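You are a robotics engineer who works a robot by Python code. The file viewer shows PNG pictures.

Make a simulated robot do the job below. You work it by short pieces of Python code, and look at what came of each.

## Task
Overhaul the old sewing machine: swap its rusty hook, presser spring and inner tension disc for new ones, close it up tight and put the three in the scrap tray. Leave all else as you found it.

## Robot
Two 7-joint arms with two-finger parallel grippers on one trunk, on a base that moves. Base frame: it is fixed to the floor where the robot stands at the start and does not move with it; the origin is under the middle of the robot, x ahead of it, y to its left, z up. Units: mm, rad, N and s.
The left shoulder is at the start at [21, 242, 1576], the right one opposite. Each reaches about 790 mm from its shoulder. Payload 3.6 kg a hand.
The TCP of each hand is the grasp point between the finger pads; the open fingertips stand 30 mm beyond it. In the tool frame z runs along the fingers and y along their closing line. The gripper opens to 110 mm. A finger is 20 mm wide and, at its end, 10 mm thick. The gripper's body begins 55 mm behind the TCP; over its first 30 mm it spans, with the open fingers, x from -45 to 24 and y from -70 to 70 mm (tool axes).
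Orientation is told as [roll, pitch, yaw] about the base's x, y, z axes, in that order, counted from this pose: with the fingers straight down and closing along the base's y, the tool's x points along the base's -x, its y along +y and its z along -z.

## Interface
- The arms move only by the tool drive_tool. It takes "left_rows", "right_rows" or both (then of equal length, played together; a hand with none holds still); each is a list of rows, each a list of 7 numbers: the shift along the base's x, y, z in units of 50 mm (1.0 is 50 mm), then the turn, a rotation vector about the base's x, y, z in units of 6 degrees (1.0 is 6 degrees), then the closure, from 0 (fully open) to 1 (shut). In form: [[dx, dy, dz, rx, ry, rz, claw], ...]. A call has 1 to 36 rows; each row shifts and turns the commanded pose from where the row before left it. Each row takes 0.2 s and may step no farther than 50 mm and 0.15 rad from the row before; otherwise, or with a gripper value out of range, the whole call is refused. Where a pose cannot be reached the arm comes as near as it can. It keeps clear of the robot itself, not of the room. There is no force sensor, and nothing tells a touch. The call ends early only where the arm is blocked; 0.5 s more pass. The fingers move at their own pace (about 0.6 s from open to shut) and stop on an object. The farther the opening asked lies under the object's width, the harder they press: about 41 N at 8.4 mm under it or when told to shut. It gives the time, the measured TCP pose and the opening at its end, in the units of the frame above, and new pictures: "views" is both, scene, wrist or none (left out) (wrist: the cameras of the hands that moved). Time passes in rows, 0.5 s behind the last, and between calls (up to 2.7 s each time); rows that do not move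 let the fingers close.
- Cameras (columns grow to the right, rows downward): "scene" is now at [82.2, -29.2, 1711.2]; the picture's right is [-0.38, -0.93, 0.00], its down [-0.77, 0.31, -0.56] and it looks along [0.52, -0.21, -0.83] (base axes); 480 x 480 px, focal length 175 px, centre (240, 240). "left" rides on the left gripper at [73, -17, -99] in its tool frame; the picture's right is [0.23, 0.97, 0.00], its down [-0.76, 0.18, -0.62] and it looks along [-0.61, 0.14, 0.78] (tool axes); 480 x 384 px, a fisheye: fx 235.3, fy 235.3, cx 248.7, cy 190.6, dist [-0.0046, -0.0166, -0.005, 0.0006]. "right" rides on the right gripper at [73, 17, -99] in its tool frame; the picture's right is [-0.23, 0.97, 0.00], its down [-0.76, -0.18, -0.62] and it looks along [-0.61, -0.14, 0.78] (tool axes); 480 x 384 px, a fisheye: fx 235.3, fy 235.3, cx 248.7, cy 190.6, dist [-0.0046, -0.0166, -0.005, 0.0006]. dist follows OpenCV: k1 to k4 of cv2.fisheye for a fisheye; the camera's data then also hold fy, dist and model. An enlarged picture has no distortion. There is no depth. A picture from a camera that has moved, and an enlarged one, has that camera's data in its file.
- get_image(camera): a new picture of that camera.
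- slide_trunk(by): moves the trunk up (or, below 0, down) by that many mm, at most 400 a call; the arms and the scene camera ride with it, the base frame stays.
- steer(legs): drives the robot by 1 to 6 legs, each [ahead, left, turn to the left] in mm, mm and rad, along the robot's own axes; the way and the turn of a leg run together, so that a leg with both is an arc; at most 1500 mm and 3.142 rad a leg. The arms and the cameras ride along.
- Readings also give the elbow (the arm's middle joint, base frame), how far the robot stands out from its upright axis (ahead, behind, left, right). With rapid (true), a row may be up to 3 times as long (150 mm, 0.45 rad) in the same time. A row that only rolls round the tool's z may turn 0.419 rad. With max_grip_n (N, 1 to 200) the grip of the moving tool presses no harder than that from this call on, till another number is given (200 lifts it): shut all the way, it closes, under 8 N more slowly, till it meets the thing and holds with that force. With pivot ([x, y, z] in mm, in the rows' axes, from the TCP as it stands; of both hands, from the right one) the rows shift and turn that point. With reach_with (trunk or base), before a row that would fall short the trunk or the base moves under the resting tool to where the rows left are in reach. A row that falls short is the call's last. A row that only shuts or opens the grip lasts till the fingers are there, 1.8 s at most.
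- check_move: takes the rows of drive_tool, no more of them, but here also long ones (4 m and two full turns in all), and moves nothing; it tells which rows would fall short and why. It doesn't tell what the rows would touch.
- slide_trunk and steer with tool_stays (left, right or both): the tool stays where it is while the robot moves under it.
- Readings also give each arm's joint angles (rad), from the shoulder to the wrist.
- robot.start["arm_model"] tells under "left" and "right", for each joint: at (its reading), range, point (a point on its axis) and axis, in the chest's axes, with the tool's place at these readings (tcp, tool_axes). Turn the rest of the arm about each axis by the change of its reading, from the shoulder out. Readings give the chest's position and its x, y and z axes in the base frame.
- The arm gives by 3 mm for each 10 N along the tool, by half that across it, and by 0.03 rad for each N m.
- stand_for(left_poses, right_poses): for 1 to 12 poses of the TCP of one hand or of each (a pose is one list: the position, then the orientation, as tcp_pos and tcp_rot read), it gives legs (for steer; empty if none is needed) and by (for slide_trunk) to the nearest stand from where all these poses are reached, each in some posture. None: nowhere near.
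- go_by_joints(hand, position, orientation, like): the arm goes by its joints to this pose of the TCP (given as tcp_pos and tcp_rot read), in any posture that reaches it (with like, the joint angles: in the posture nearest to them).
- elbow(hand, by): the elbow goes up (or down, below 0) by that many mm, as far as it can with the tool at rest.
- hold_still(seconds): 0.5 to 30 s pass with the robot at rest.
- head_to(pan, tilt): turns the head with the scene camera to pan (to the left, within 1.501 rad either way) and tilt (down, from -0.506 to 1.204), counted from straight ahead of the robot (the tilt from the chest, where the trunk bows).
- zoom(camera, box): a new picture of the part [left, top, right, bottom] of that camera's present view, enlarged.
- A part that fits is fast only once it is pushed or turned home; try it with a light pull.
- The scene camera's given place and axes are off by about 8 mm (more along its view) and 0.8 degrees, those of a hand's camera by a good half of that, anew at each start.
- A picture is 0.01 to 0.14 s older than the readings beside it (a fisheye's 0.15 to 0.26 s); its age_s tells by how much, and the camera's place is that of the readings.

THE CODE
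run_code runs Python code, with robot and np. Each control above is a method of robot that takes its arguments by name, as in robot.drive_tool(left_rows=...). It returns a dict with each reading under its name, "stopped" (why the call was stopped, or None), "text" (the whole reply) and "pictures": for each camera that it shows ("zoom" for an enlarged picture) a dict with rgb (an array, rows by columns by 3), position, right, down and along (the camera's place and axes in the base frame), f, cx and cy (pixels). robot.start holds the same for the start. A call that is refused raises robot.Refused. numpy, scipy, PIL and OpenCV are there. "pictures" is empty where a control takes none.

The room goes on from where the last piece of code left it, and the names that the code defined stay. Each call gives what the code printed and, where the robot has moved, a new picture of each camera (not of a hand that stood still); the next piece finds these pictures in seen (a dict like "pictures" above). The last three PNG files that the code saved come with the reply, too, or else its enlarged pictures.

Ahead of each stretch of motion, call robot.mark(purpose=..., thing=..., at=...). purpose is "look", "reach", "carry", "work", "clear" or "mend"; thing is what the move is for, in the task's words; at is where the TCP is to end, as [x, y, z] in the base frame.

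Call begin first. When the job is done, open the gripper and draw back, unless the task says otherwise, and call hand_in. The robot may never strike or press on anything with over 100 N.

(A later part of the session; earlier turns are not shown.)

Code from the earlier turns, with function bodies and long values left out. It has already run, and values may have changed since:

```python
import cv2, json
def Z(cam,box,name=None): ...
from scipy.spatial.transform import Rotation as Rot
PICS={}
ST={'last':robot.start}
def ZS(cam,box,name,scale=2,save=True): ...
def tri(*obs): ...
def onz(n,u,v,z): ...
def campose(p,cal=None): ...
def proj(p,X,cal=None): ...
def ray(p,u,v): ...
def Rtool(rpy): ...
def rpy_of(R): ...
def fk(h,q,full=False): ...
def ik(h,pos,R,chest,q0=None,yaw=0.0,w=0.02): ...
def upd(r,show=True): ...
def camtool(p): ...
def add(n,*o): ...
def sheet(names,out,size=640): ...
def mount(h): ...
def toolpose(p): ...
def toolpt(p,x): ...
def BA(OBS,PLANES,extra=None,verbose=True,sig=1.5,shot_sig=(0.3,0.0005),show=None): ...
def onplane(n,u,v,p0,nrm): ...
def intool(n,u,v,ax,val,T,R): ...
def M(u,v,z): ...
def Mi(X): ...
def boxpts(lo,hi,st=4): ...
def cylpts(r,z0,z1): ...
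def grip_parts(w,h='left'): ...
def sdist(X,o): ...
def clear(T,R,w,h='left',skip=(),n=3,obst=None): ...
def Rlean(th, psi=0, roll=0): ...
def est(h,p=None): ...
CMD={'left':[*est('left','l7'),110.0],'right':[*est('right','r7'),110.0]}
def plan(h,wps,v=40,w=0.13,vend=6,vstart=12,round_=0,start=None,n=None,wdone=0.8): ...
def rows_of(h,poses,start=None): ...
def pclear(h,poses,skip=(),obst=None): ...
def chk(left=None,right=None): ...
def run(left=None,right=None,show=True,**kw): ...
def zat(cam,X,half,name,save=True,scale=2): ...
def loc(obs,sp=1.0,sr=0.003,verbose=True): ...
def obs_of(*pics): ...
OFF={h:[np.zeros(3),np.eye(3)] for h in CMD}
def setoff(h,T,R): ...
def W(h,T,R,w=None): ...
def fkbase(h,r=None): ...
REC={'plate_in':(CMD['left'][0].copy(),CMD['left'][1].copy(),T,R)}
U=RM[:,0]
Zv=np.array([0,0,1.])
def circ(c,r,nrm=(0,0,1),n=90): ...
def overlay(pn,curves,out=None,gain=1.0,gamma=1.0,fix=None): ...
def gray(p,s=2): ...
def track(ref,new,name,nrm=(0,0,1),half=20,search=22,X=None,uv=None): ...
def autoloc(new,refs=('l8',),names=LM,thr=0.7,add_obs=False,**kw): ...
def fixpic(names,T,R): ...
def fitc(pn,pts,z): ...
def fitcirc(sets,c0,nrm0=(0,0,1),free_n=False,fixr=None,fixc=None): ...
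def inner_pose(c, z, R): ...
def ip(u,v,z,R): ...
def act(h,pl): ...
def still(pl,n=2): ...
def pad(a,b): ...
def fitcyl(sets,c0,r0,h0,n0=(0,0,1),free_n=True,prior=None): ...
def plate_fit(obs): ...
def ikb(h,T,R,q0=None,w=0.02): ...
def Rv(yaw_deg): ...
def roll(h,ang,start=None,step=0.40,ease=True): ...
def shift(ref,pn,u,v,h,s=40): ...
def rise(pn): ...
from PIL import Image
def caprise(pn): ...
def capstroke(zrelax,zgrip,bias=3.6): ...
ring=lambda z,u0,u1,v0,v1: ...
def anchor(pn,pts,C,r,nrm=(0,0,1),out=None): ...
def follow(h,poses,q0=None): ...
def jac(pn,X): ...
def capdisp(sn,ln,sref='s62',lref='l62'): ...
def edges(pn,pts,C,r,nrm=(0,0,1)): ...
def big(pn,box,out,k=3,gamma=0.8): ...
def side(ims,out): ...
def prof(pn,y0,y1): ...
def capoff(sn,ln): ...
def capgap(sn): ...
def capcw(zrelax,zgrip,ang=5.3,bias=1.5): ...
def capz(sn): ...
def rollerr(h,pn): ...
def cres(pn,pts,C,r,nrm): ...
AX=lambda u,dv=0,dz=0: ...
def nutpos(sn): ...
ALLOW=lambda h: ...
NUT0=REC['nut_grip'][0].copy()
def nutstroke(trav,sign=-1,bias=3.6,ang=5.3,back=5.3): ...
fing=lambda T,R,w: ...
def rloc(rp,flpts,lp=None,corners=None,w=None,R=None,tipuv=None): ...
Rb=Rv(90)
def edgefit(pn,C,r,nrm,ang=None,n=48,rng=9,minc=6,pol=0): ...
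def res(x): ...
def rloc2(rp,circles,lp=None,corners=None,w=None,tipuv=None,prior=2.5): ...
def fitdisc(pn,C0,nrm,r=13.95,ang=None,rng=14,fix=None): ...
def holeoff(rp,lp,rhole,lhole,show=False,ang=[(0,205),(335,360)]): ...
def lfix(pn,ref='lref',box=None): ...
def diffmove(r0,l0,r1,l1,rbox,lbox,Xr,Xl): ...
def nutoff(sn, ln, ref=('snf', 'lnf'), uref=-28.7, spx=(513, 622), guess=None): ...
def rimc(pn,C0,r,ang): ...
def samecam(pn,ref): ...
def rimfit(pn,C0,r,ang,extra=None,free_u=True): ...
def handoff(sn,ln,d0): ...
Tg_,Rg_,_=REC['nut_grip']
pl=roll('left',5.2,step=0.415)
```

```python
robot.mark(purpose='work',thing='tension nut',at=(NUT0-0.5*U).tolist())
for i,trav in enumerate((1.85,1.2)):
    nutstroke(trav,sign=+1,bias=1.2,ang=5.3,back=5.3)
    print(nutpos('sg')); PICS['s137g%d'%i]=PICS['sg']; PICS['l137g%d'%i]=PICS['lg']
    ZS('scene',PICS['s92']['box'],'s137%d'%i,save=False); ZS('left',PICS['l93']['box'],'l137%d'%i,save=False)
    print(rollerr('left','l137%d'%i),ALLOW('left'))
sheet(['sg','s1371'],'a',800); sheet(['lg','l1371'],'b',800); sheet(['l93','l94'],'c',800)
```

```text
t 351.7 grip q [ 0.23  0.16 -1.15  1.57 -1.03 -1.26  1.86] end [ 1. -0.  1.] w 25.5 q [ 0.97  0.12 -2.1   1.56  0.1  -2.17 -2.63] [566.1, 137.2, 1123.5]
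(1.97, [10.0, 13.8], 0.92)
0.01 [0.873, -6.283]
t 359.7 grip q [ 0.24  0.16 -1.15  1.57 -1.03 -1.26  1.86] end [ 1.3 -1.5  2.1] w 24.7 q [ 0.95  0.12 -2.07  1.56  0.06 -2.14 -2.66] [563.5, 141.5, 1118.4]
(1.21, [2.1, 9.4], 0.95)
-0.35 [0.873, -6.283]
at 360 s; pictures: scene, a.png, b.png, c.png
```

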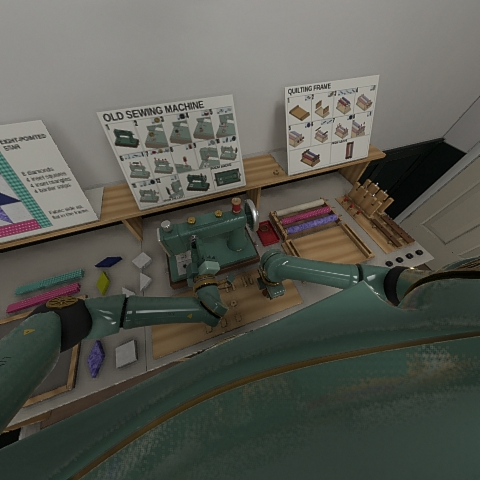

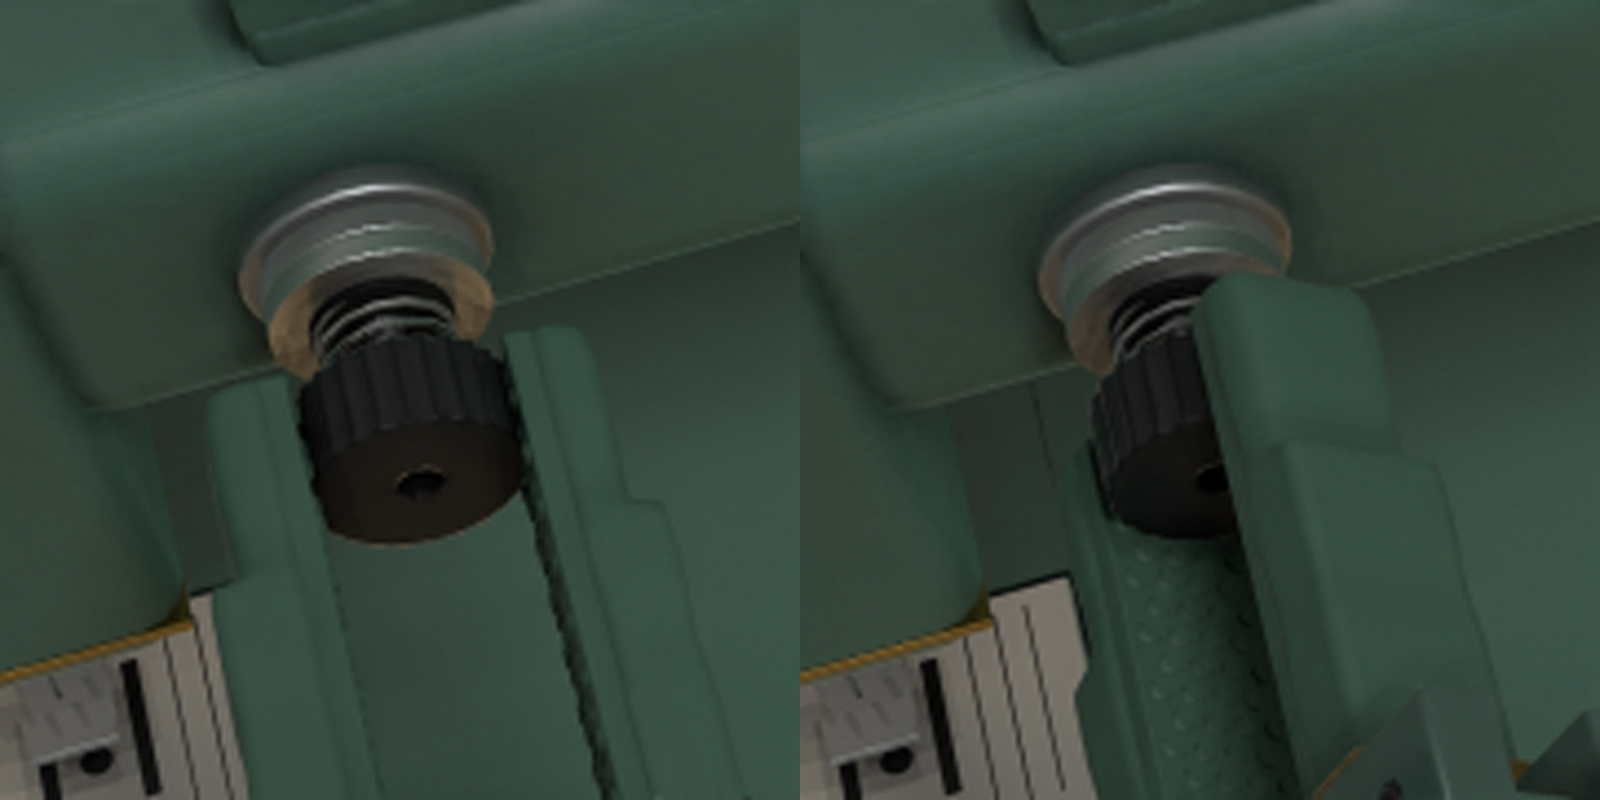

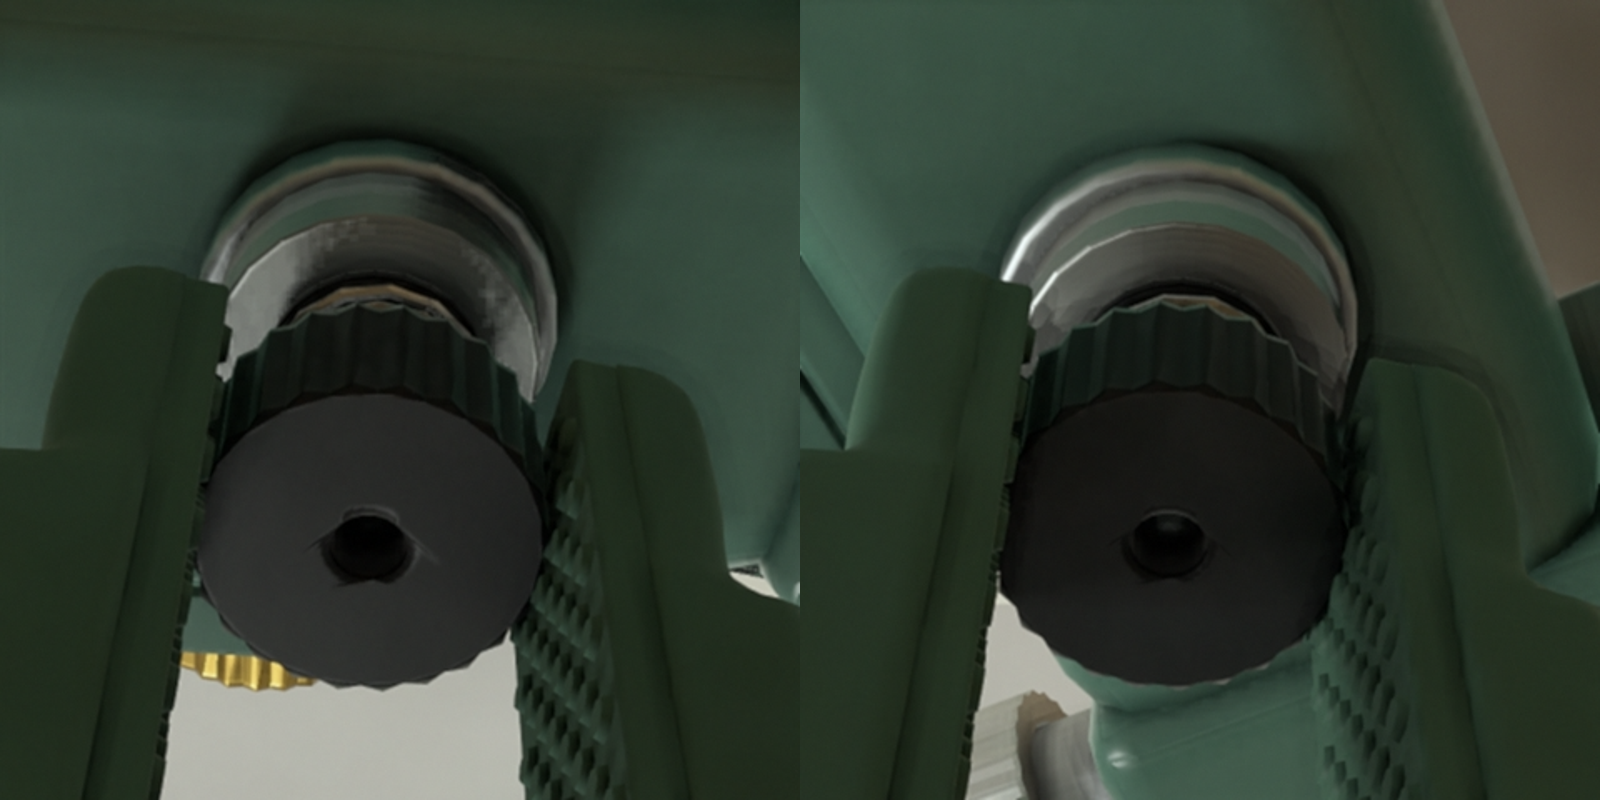

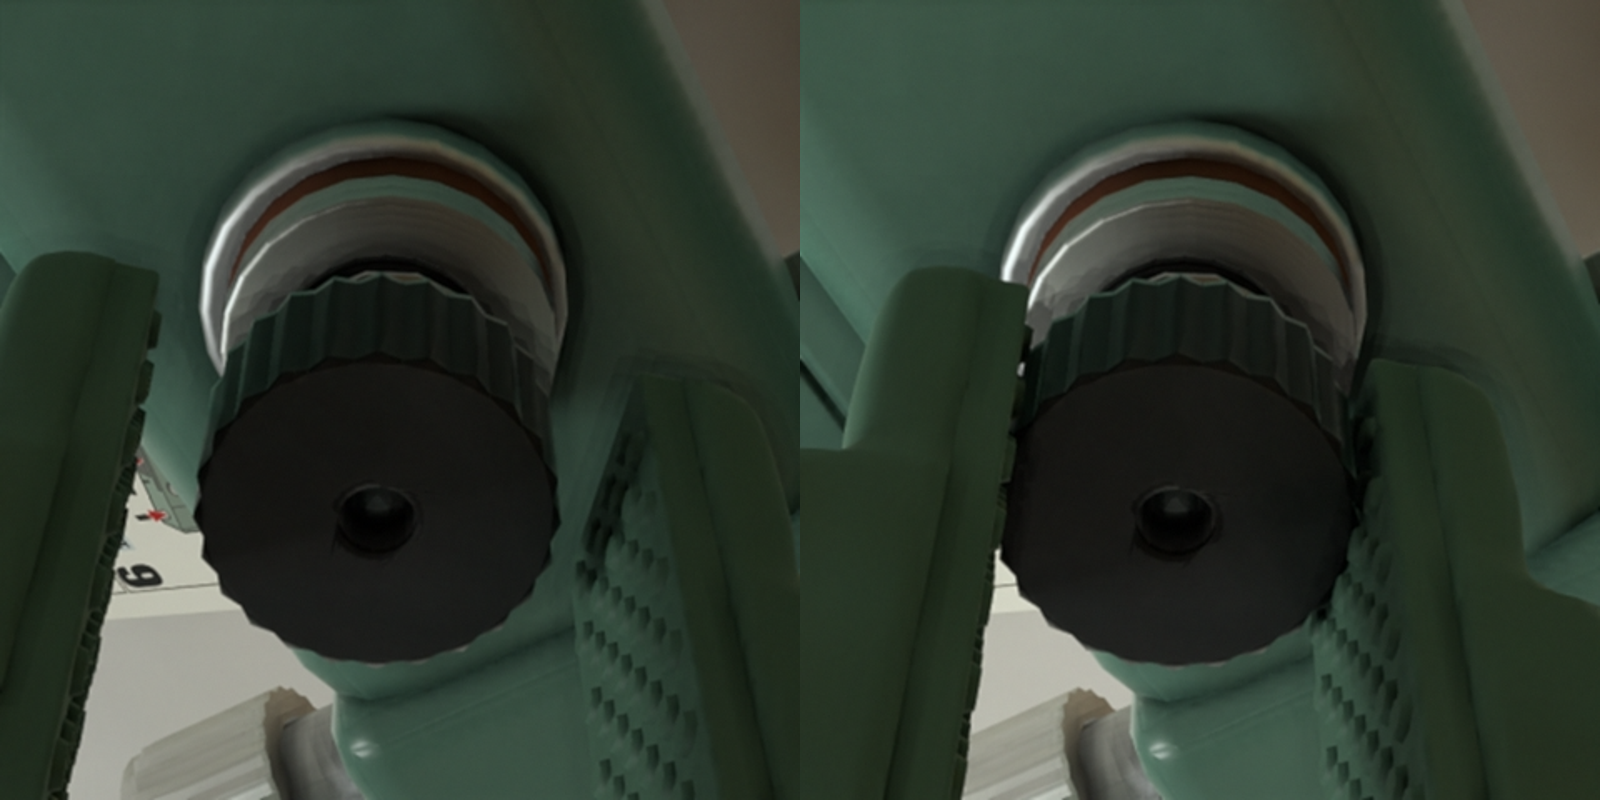

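```python
robot.mark(purpose='work',thing='tension nut',at=(NUT0).tolist())
nutstroke(0.55,sign=+1,bias=0.6,ang=3.9,back=5.3)
print(nutpos('sg')); PICS['s138g']=PICS['sg']; PICS['l138g']=PICS['lg']
ZS('scene',PICS['s92']['box'],'s138',save=False); ZS('left',PICS['l93']['box'],'l138',save=False)
print(rollerr('left','l138'),ALLOW('left'),nutpos('s138'))
sheet(['sg','s138'],'a',800); sheet(['lg','l138'],'b',800)
```

```text
t 367.1 grip q [ 0.24  0.16 -1.14  1.57 -1.03 -1.25  1.85] end [0.8 0.5 3.1] w 24.6 q [ 0.74  0.21 -1.79  1.57 -0.31 -1.89 -1.56] [521.2, 164.5, 1078.5]
(0.49, [-1.2, 4.3], 0.94)
-0.42 [2.269, -5.061] (0.03, [3.1, -0.5], 0.61)
at 367 s; pictures: scene, left, a.png, b.png
```

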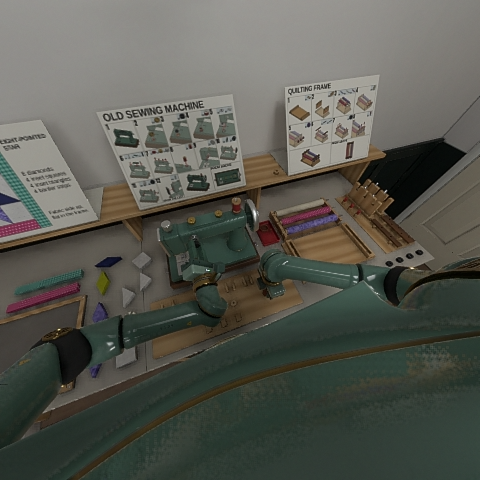

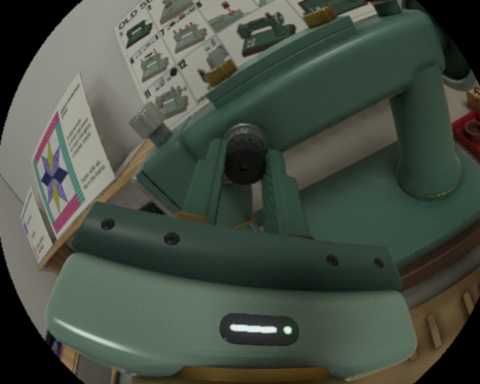

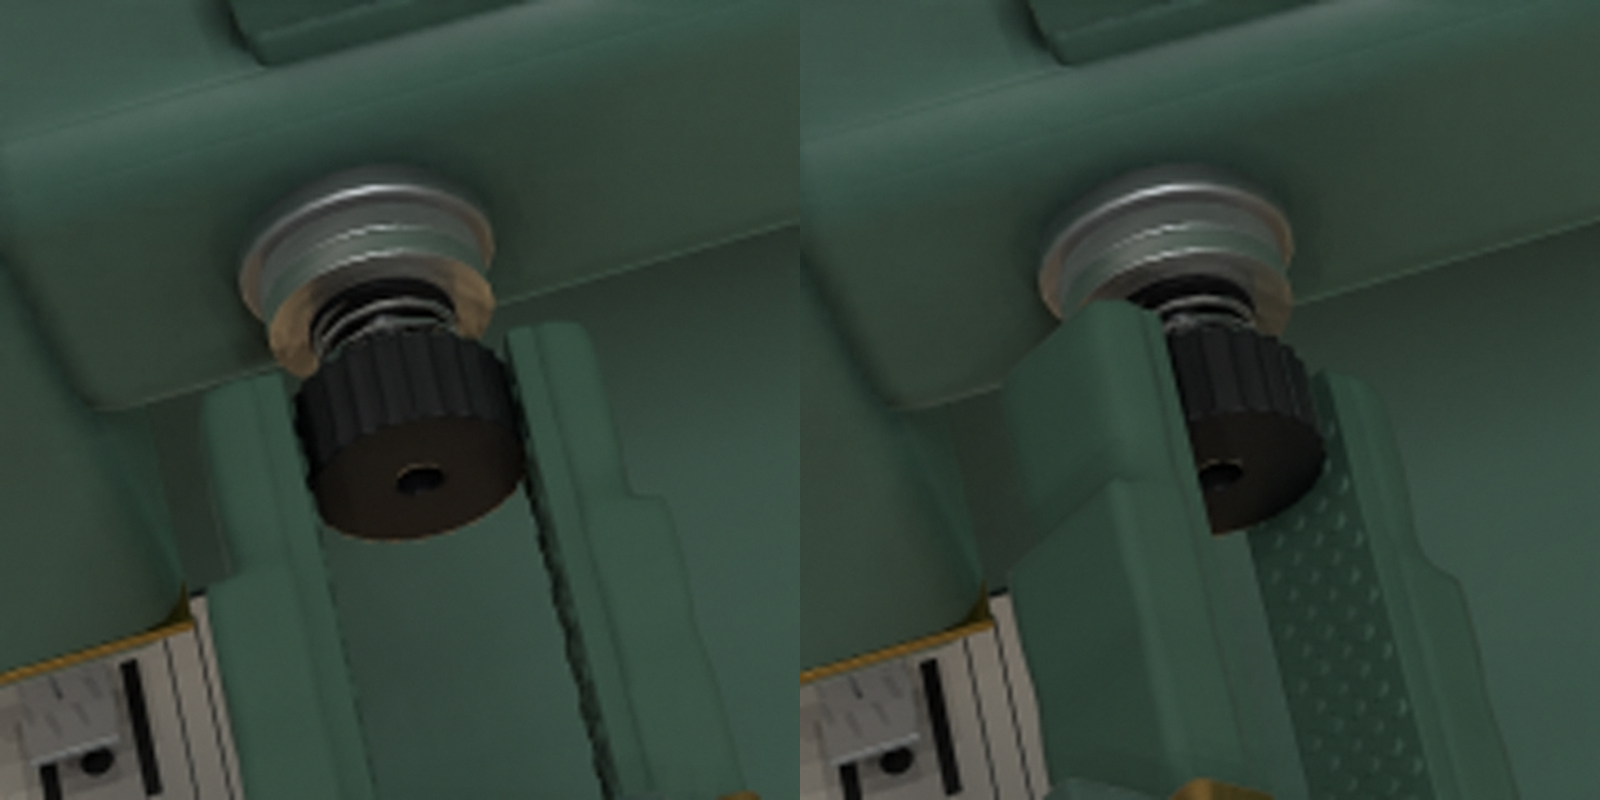

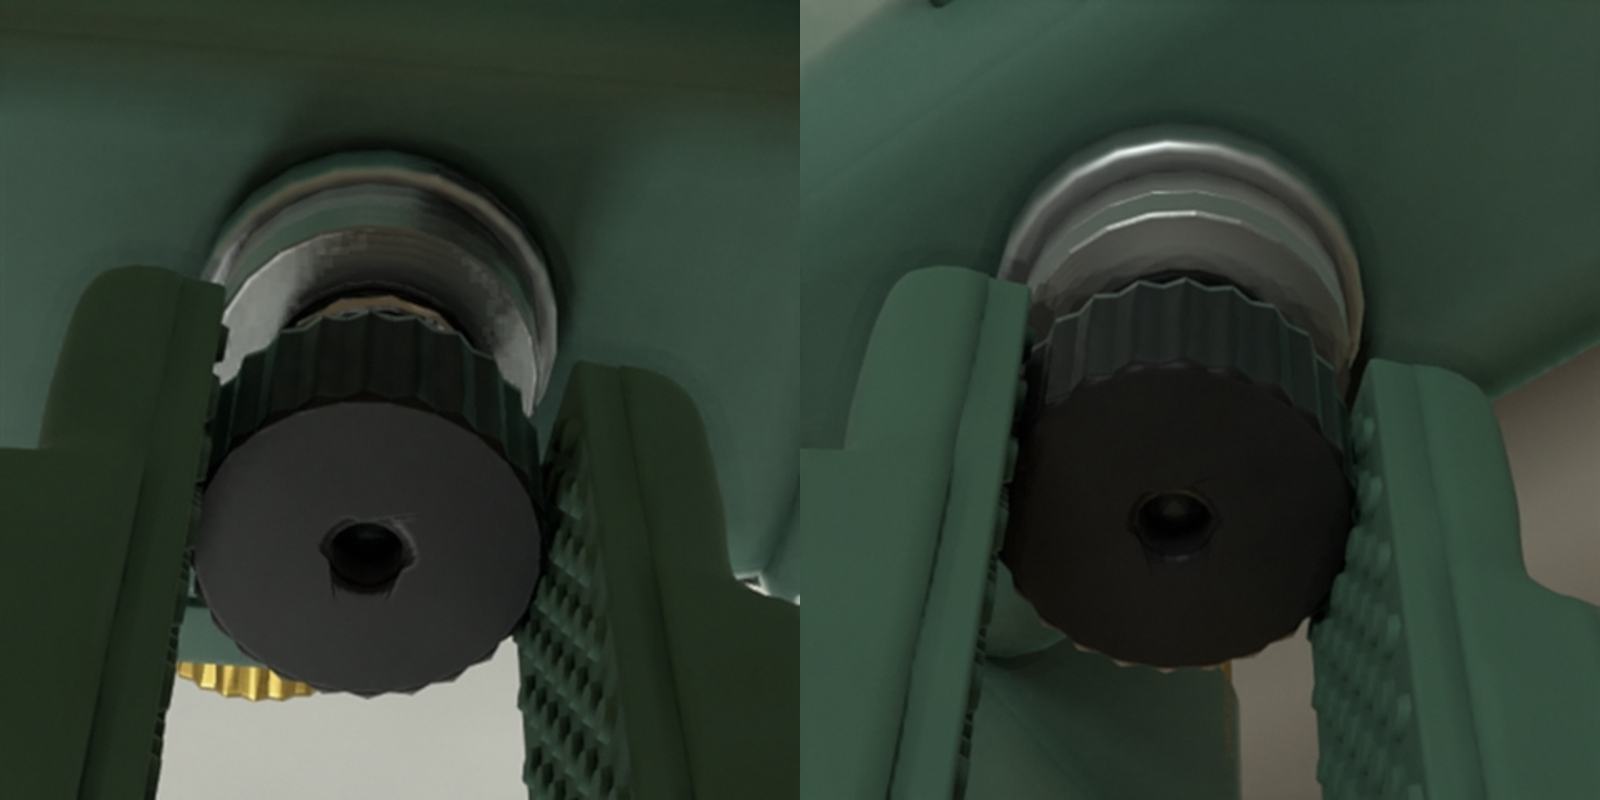

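```python
robot.mark(purpose='work',thing='tension nut',at=(NUT0).tolist())
pl=roll('left',0.42,step=0.14)
r=run(left=still(pl,2))
ZS('scene',PICS['s92']['box'],'s139',save=False); ZS('left',PICS['l93']['box'],'l139',save=False)
print(rollerr('left','l139'),ALLOW('left'),nutpos('s139'))
def brite(names,out,box=(240,280,680,820),g=0.55,sc=1.6):
    ims=[]
    for n in names:
        im=np.array(Image.fromarray(PICS[n]['rgb']).resize((960,960),Image.BICUBIC).crop(box)).astype(float)
        im=np.clip(255*(im/160)**g,0,255).astype(np.uint8); ims.append(cv2.resize(im,None,fx=sc,fy=sc,interpolation=cv2.INTER_CUBIC))
    Image.fromarray(np.hstack(ims)).save(out+'.png')
sheet(['s138','s139'],'a',800); brite(['l138','l139'],'b')
```

```text
left t 368.1 err [0.92 0.65 3.27] rot [-0.4  -0.11  0.06] w 24.6 q [ 0.81  0.19 -1.88  1.57 -0.2  -1.97 -1.89] elb [ 535.2  161.1 1093. ]
-0.36 [1.92, -5.585] (-4.62, [-71.3, -20.9], 0.51)
at 368 s; pictures: scene, left, a.png, b.png
```

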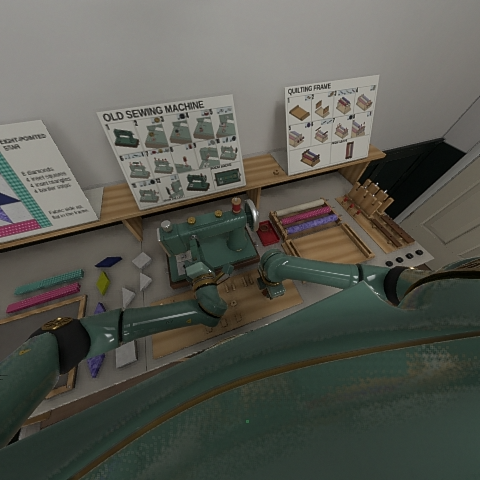

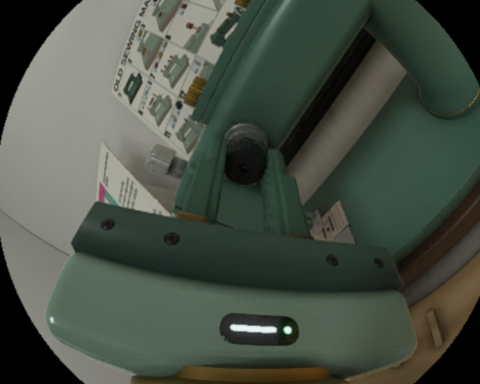

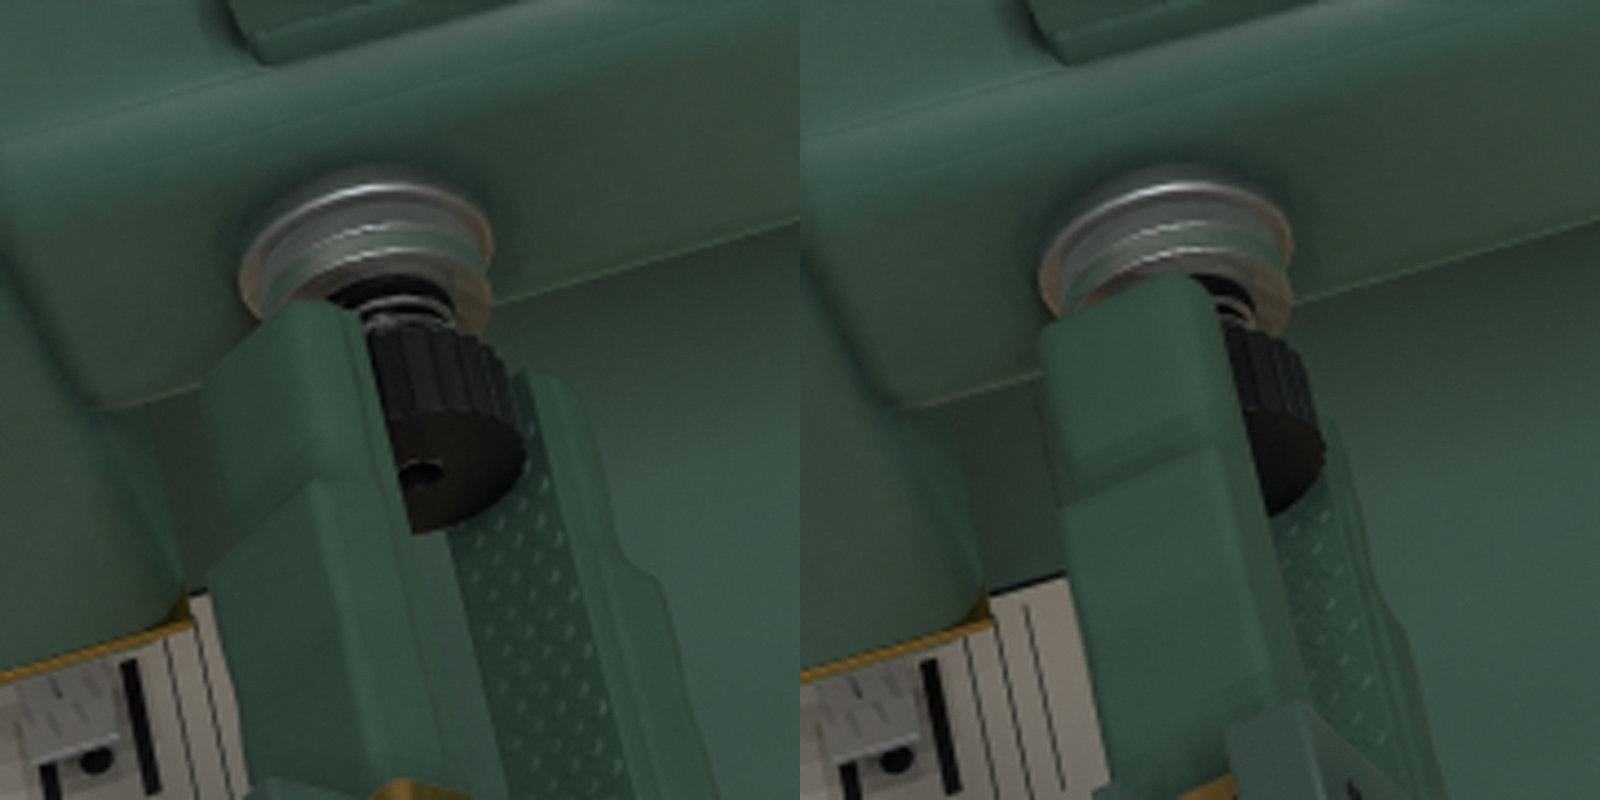

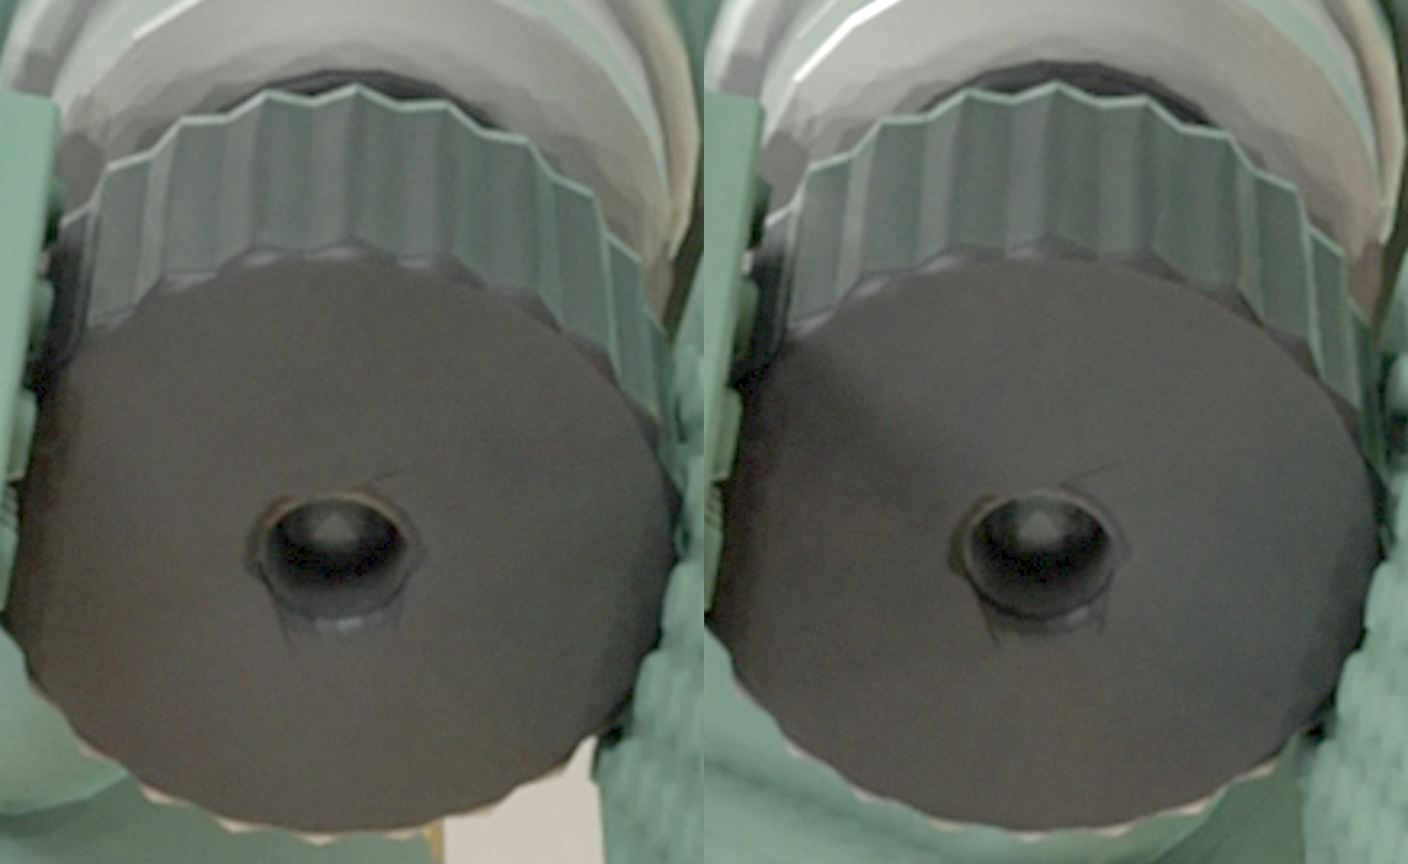

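```python
robot.mark(purpose='work',thing='tension nut',at=(NUT0).tolist())
pl=roll('left',0.5,step=0.17)
r=run(left=still(pl,2))
ZS('scene',PICS['s92']['box'],'s140',save=False); ZS('left',PICS['l93']['box'],'l140',save=False)
print(rollerr('left','l140'),ALLOW('left'))
brite(['l139','l140','l94'],'b',sc=1.3)
```

```text
left t 369.2 err [1.02 0.45 3.47] rot [-0.52 -0.1   0.23] w 24.7 q [ 0.88  0.16 -1.97  1.57 -0.08 -2.06 -2.29] elb [ 546.9  152.6 1105.3]
-0.55 [1.396, -6.109]
at 369 s; pictures: scene, left, b.png
```

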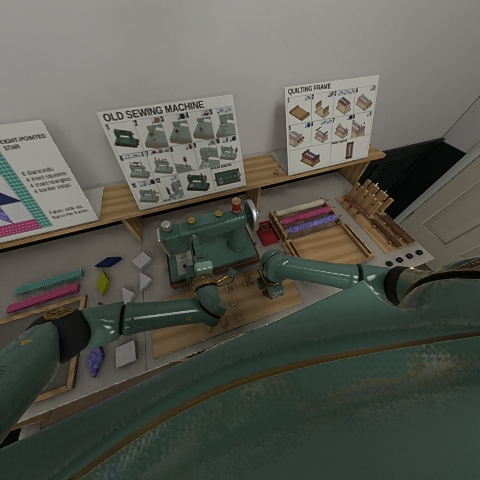

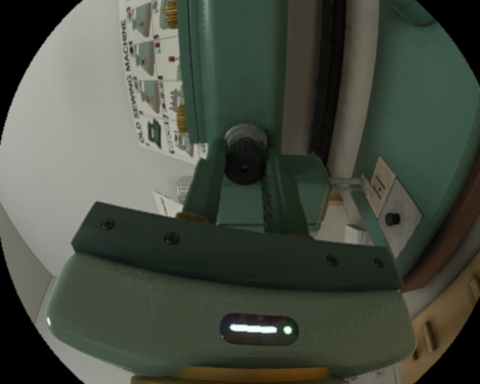

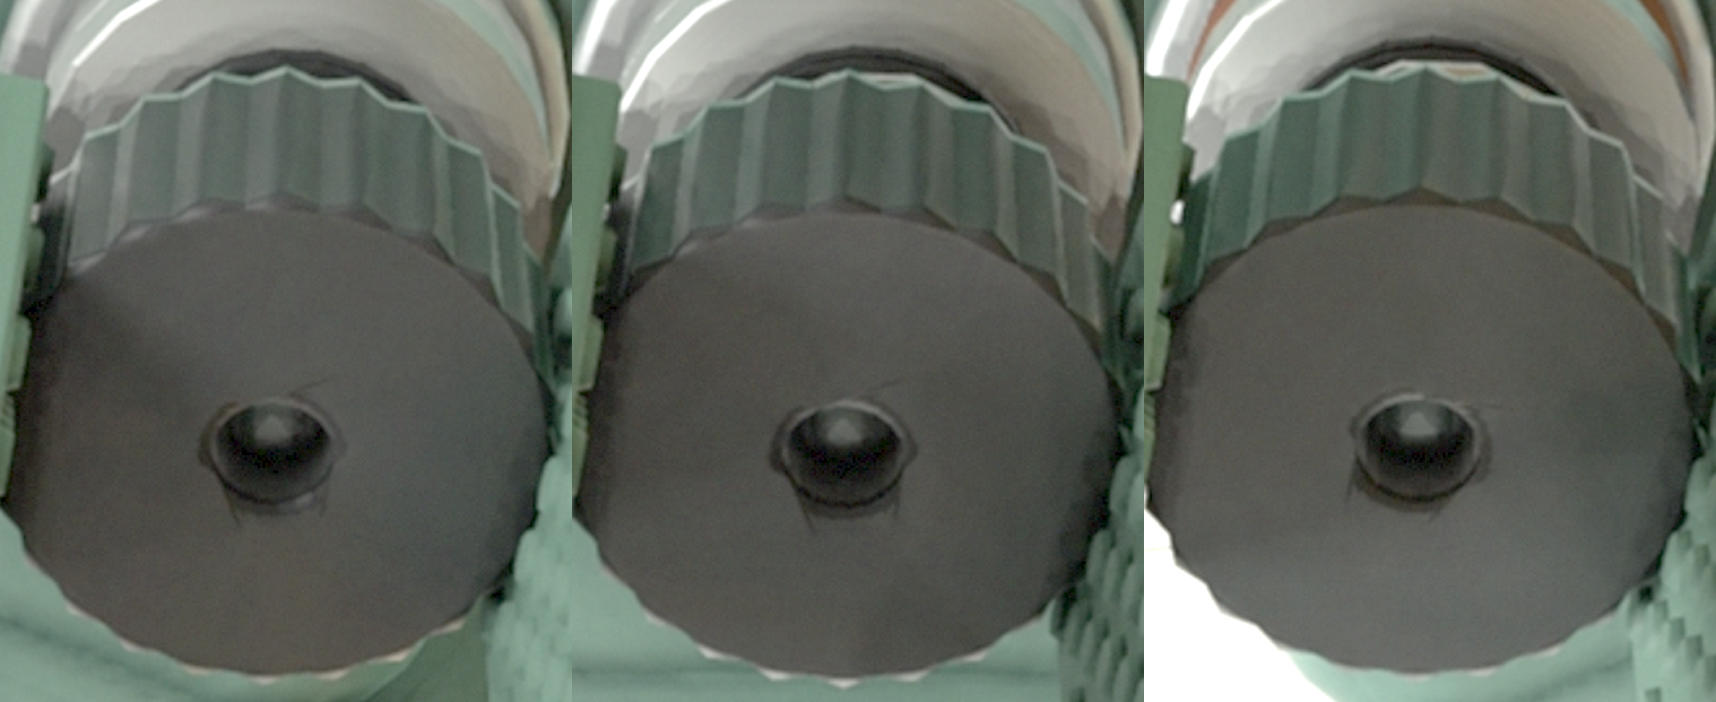

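```python
robot.mark(purpose='work',thing='tension nut',at=(NUT0).tolist())
pl=roll('left',0.45,step=0.15)
r=run(left=still(pl,2))
ZS('scene',PICS['s92']['box'],'s141',save=False); ZS('left',PICS['l93']['box'],'l141',save=False)
print(rollerr('left','l141'),ALLOW('left'))
brite(['l140','l141','l94'],'b',sc=1.3)
```

```text
left t 370.3 err [ 0.92 -0.05  3.37] rot [-0.96  0.13 -0.24] w 25.2 q [ 0.96  0.13 -2.07  1.57  0.07 -2.14 -2.62] elb [ 565.6  142.8 1120. ]
-1.05 [1.047, -6.283]
at 370 s; pictures: scene, left, b.png
```

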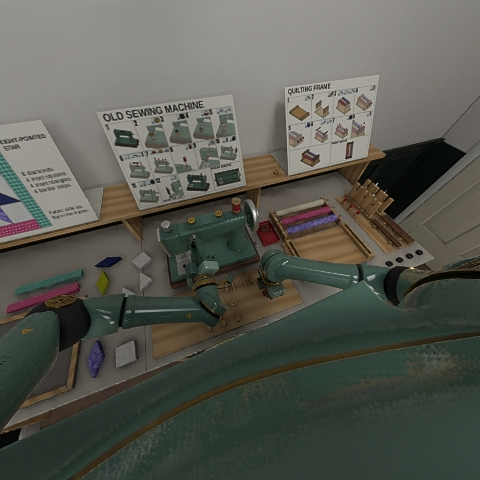

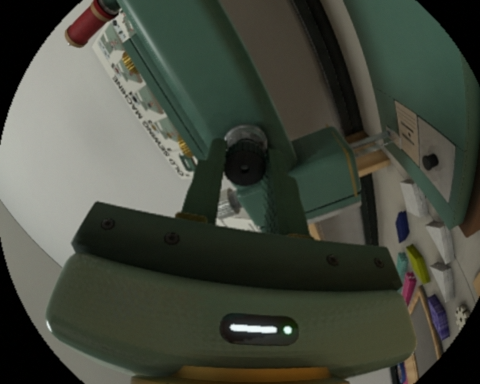

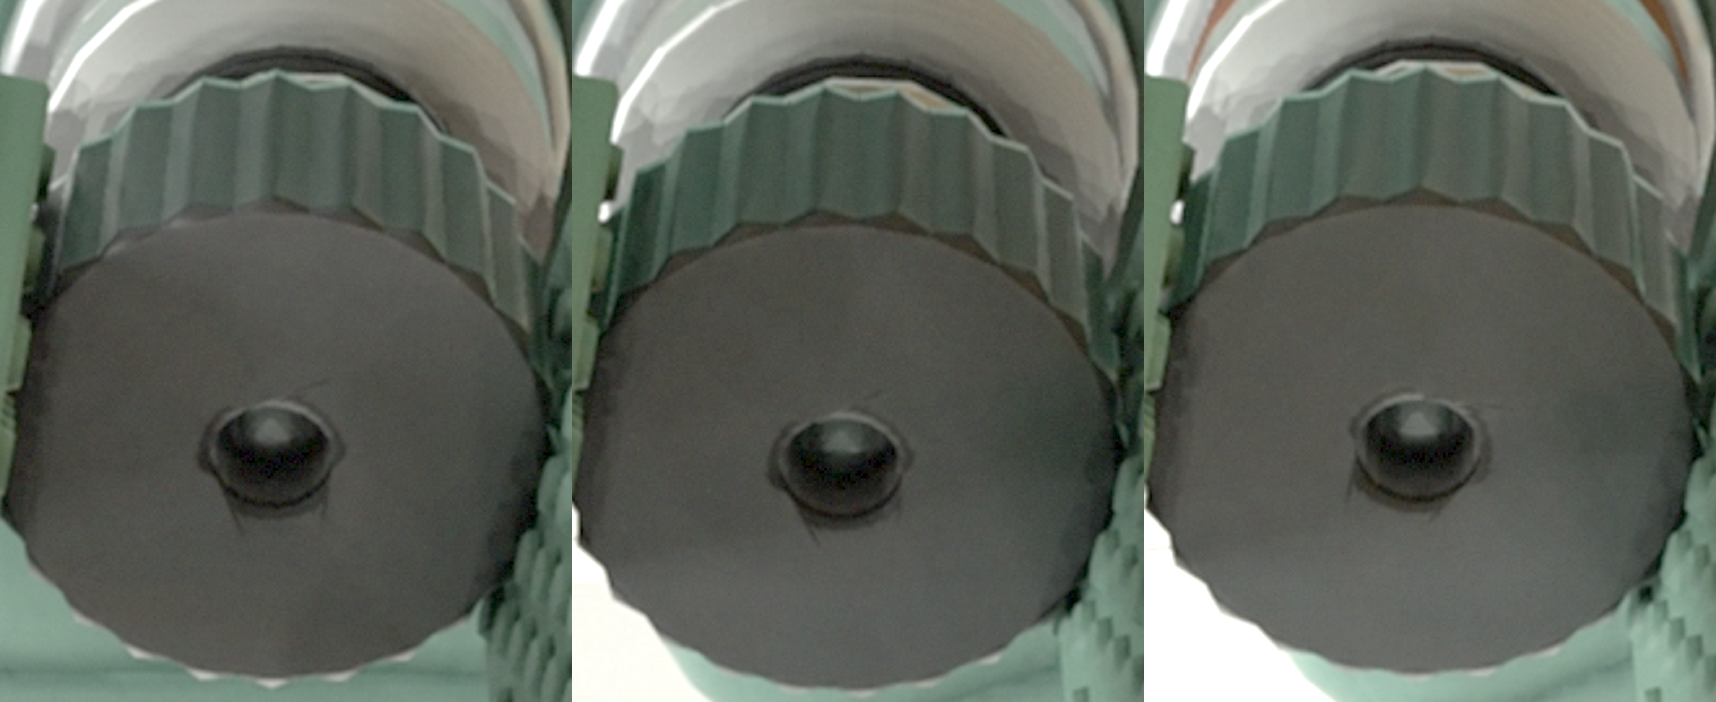

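```python
robot.mark(purpose='work',thing='tension nut',at=(NUT0).tolist())
pl=roll('left',0.3,step=0.1)
r=run(left=still(pl,2))
ZS('scene',PICS['s92']['box'],'s142',save=False); ZS('left',PICS['l93']['box'],'l142',save=False)
print(rollerr('left','l142'),ALLOW('left'))
brite(['l141','l142','l94'],'b',sc=1.3); brite(['s141','s142','s92'],'a',box=(280,280,680,700),sc=1.4)
```

```text
left t 371.4 err [ 1.72 -0.55  0.77] rot [-0.39  0.16  0.04] w 25.6 q [ 1.    0.1  -2.13  1.57  0.15 -2.19 -2.85] elb [ 573.8  138.7 1129. ]
-0.37 [0.698, -6.283]
at 371 s; pictures: scene, left, b.png, a.png
```

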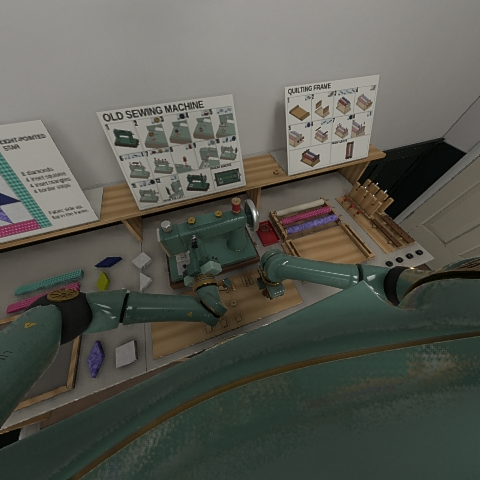

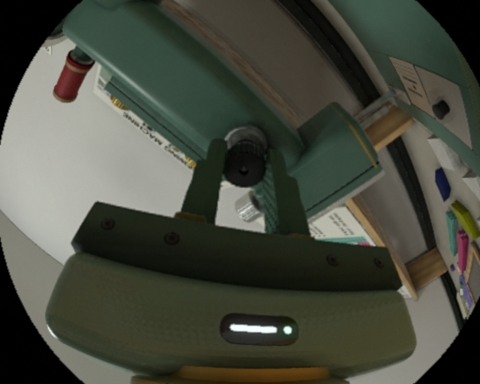

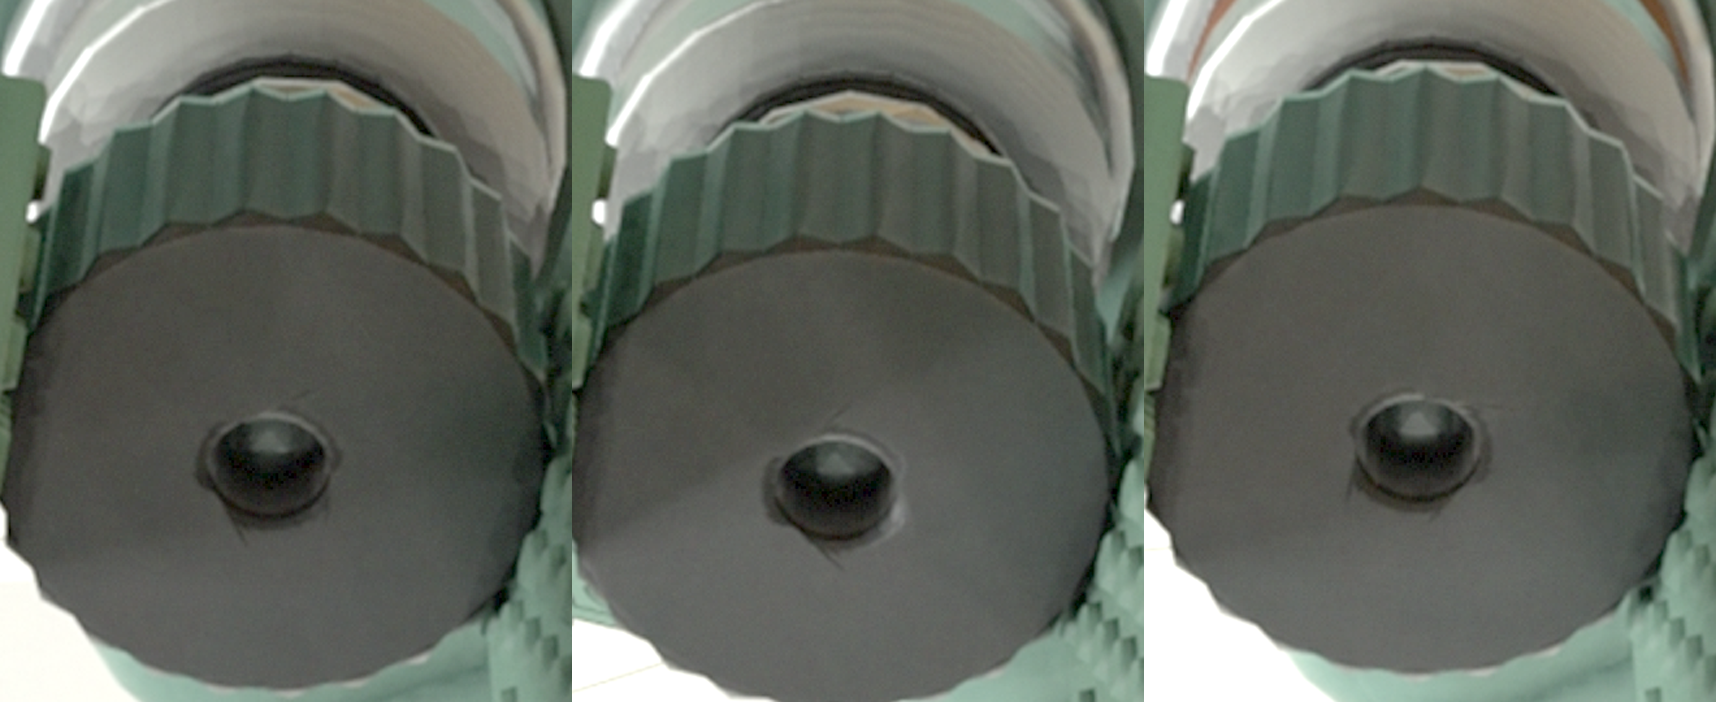

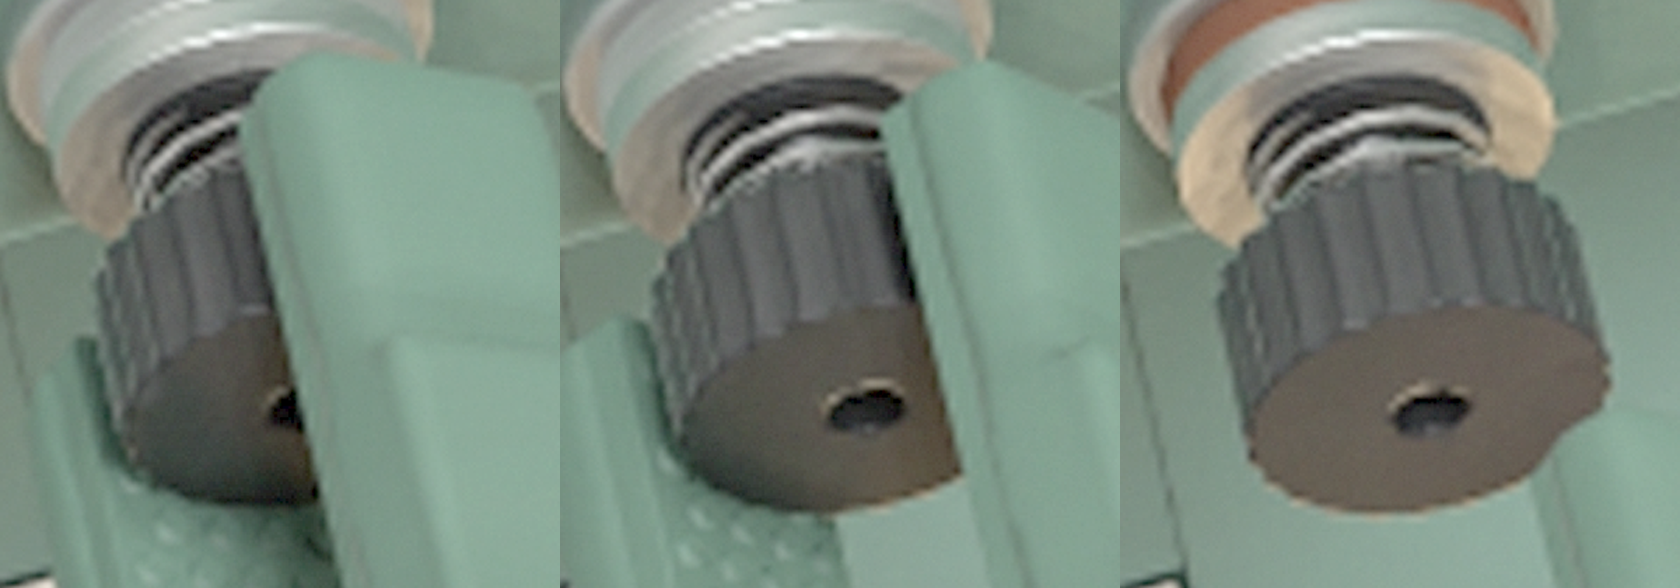

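```python
D0=M(-187,-272.3,-51.3)
ZS('right',[195,75,315,195],'r143')
T,R=est('right'); print(Mi(T), Mi(CMD['right'][0]+OFF['right'][0]), np.degrees(Rot.from_matrix(R@Rb.T).as_rotvec()))
Ta=CMD['right'][0]+OFF['right'][0]
fixpic(['r143'],T,R)
C,k,e=fitdisc('r143c',D0,Zv); print('free',Mi(C).round(2),k,e,'tool',(R.T@(C-T)).round(2))
C2,k,e=fitdisc('r143c',D0,Zv,fix=lambda X:[5*(Mi(X)[2]+51.3)]); print('zfix',Mi(C2).round(2),k,e,'tool',(R.T@(C2-T)).round(2))
overlay('r143c',[circ(C,13.95,Zv,48)])
```

```text
[-184.4  -271.93    7.02] [-185.99 -272.2     7.32] [0.   0.   0.34]
free [-185.94 -274.4   -45.26] 56 1.67 tool [ 2.47  1.55 52.28]
zfix [-185.73 -273.64  -47.36] 53 3.18 tool [ 1.7   1.34 54.38]
at 371 s; pictures: r143.png, r143c_o.png
```

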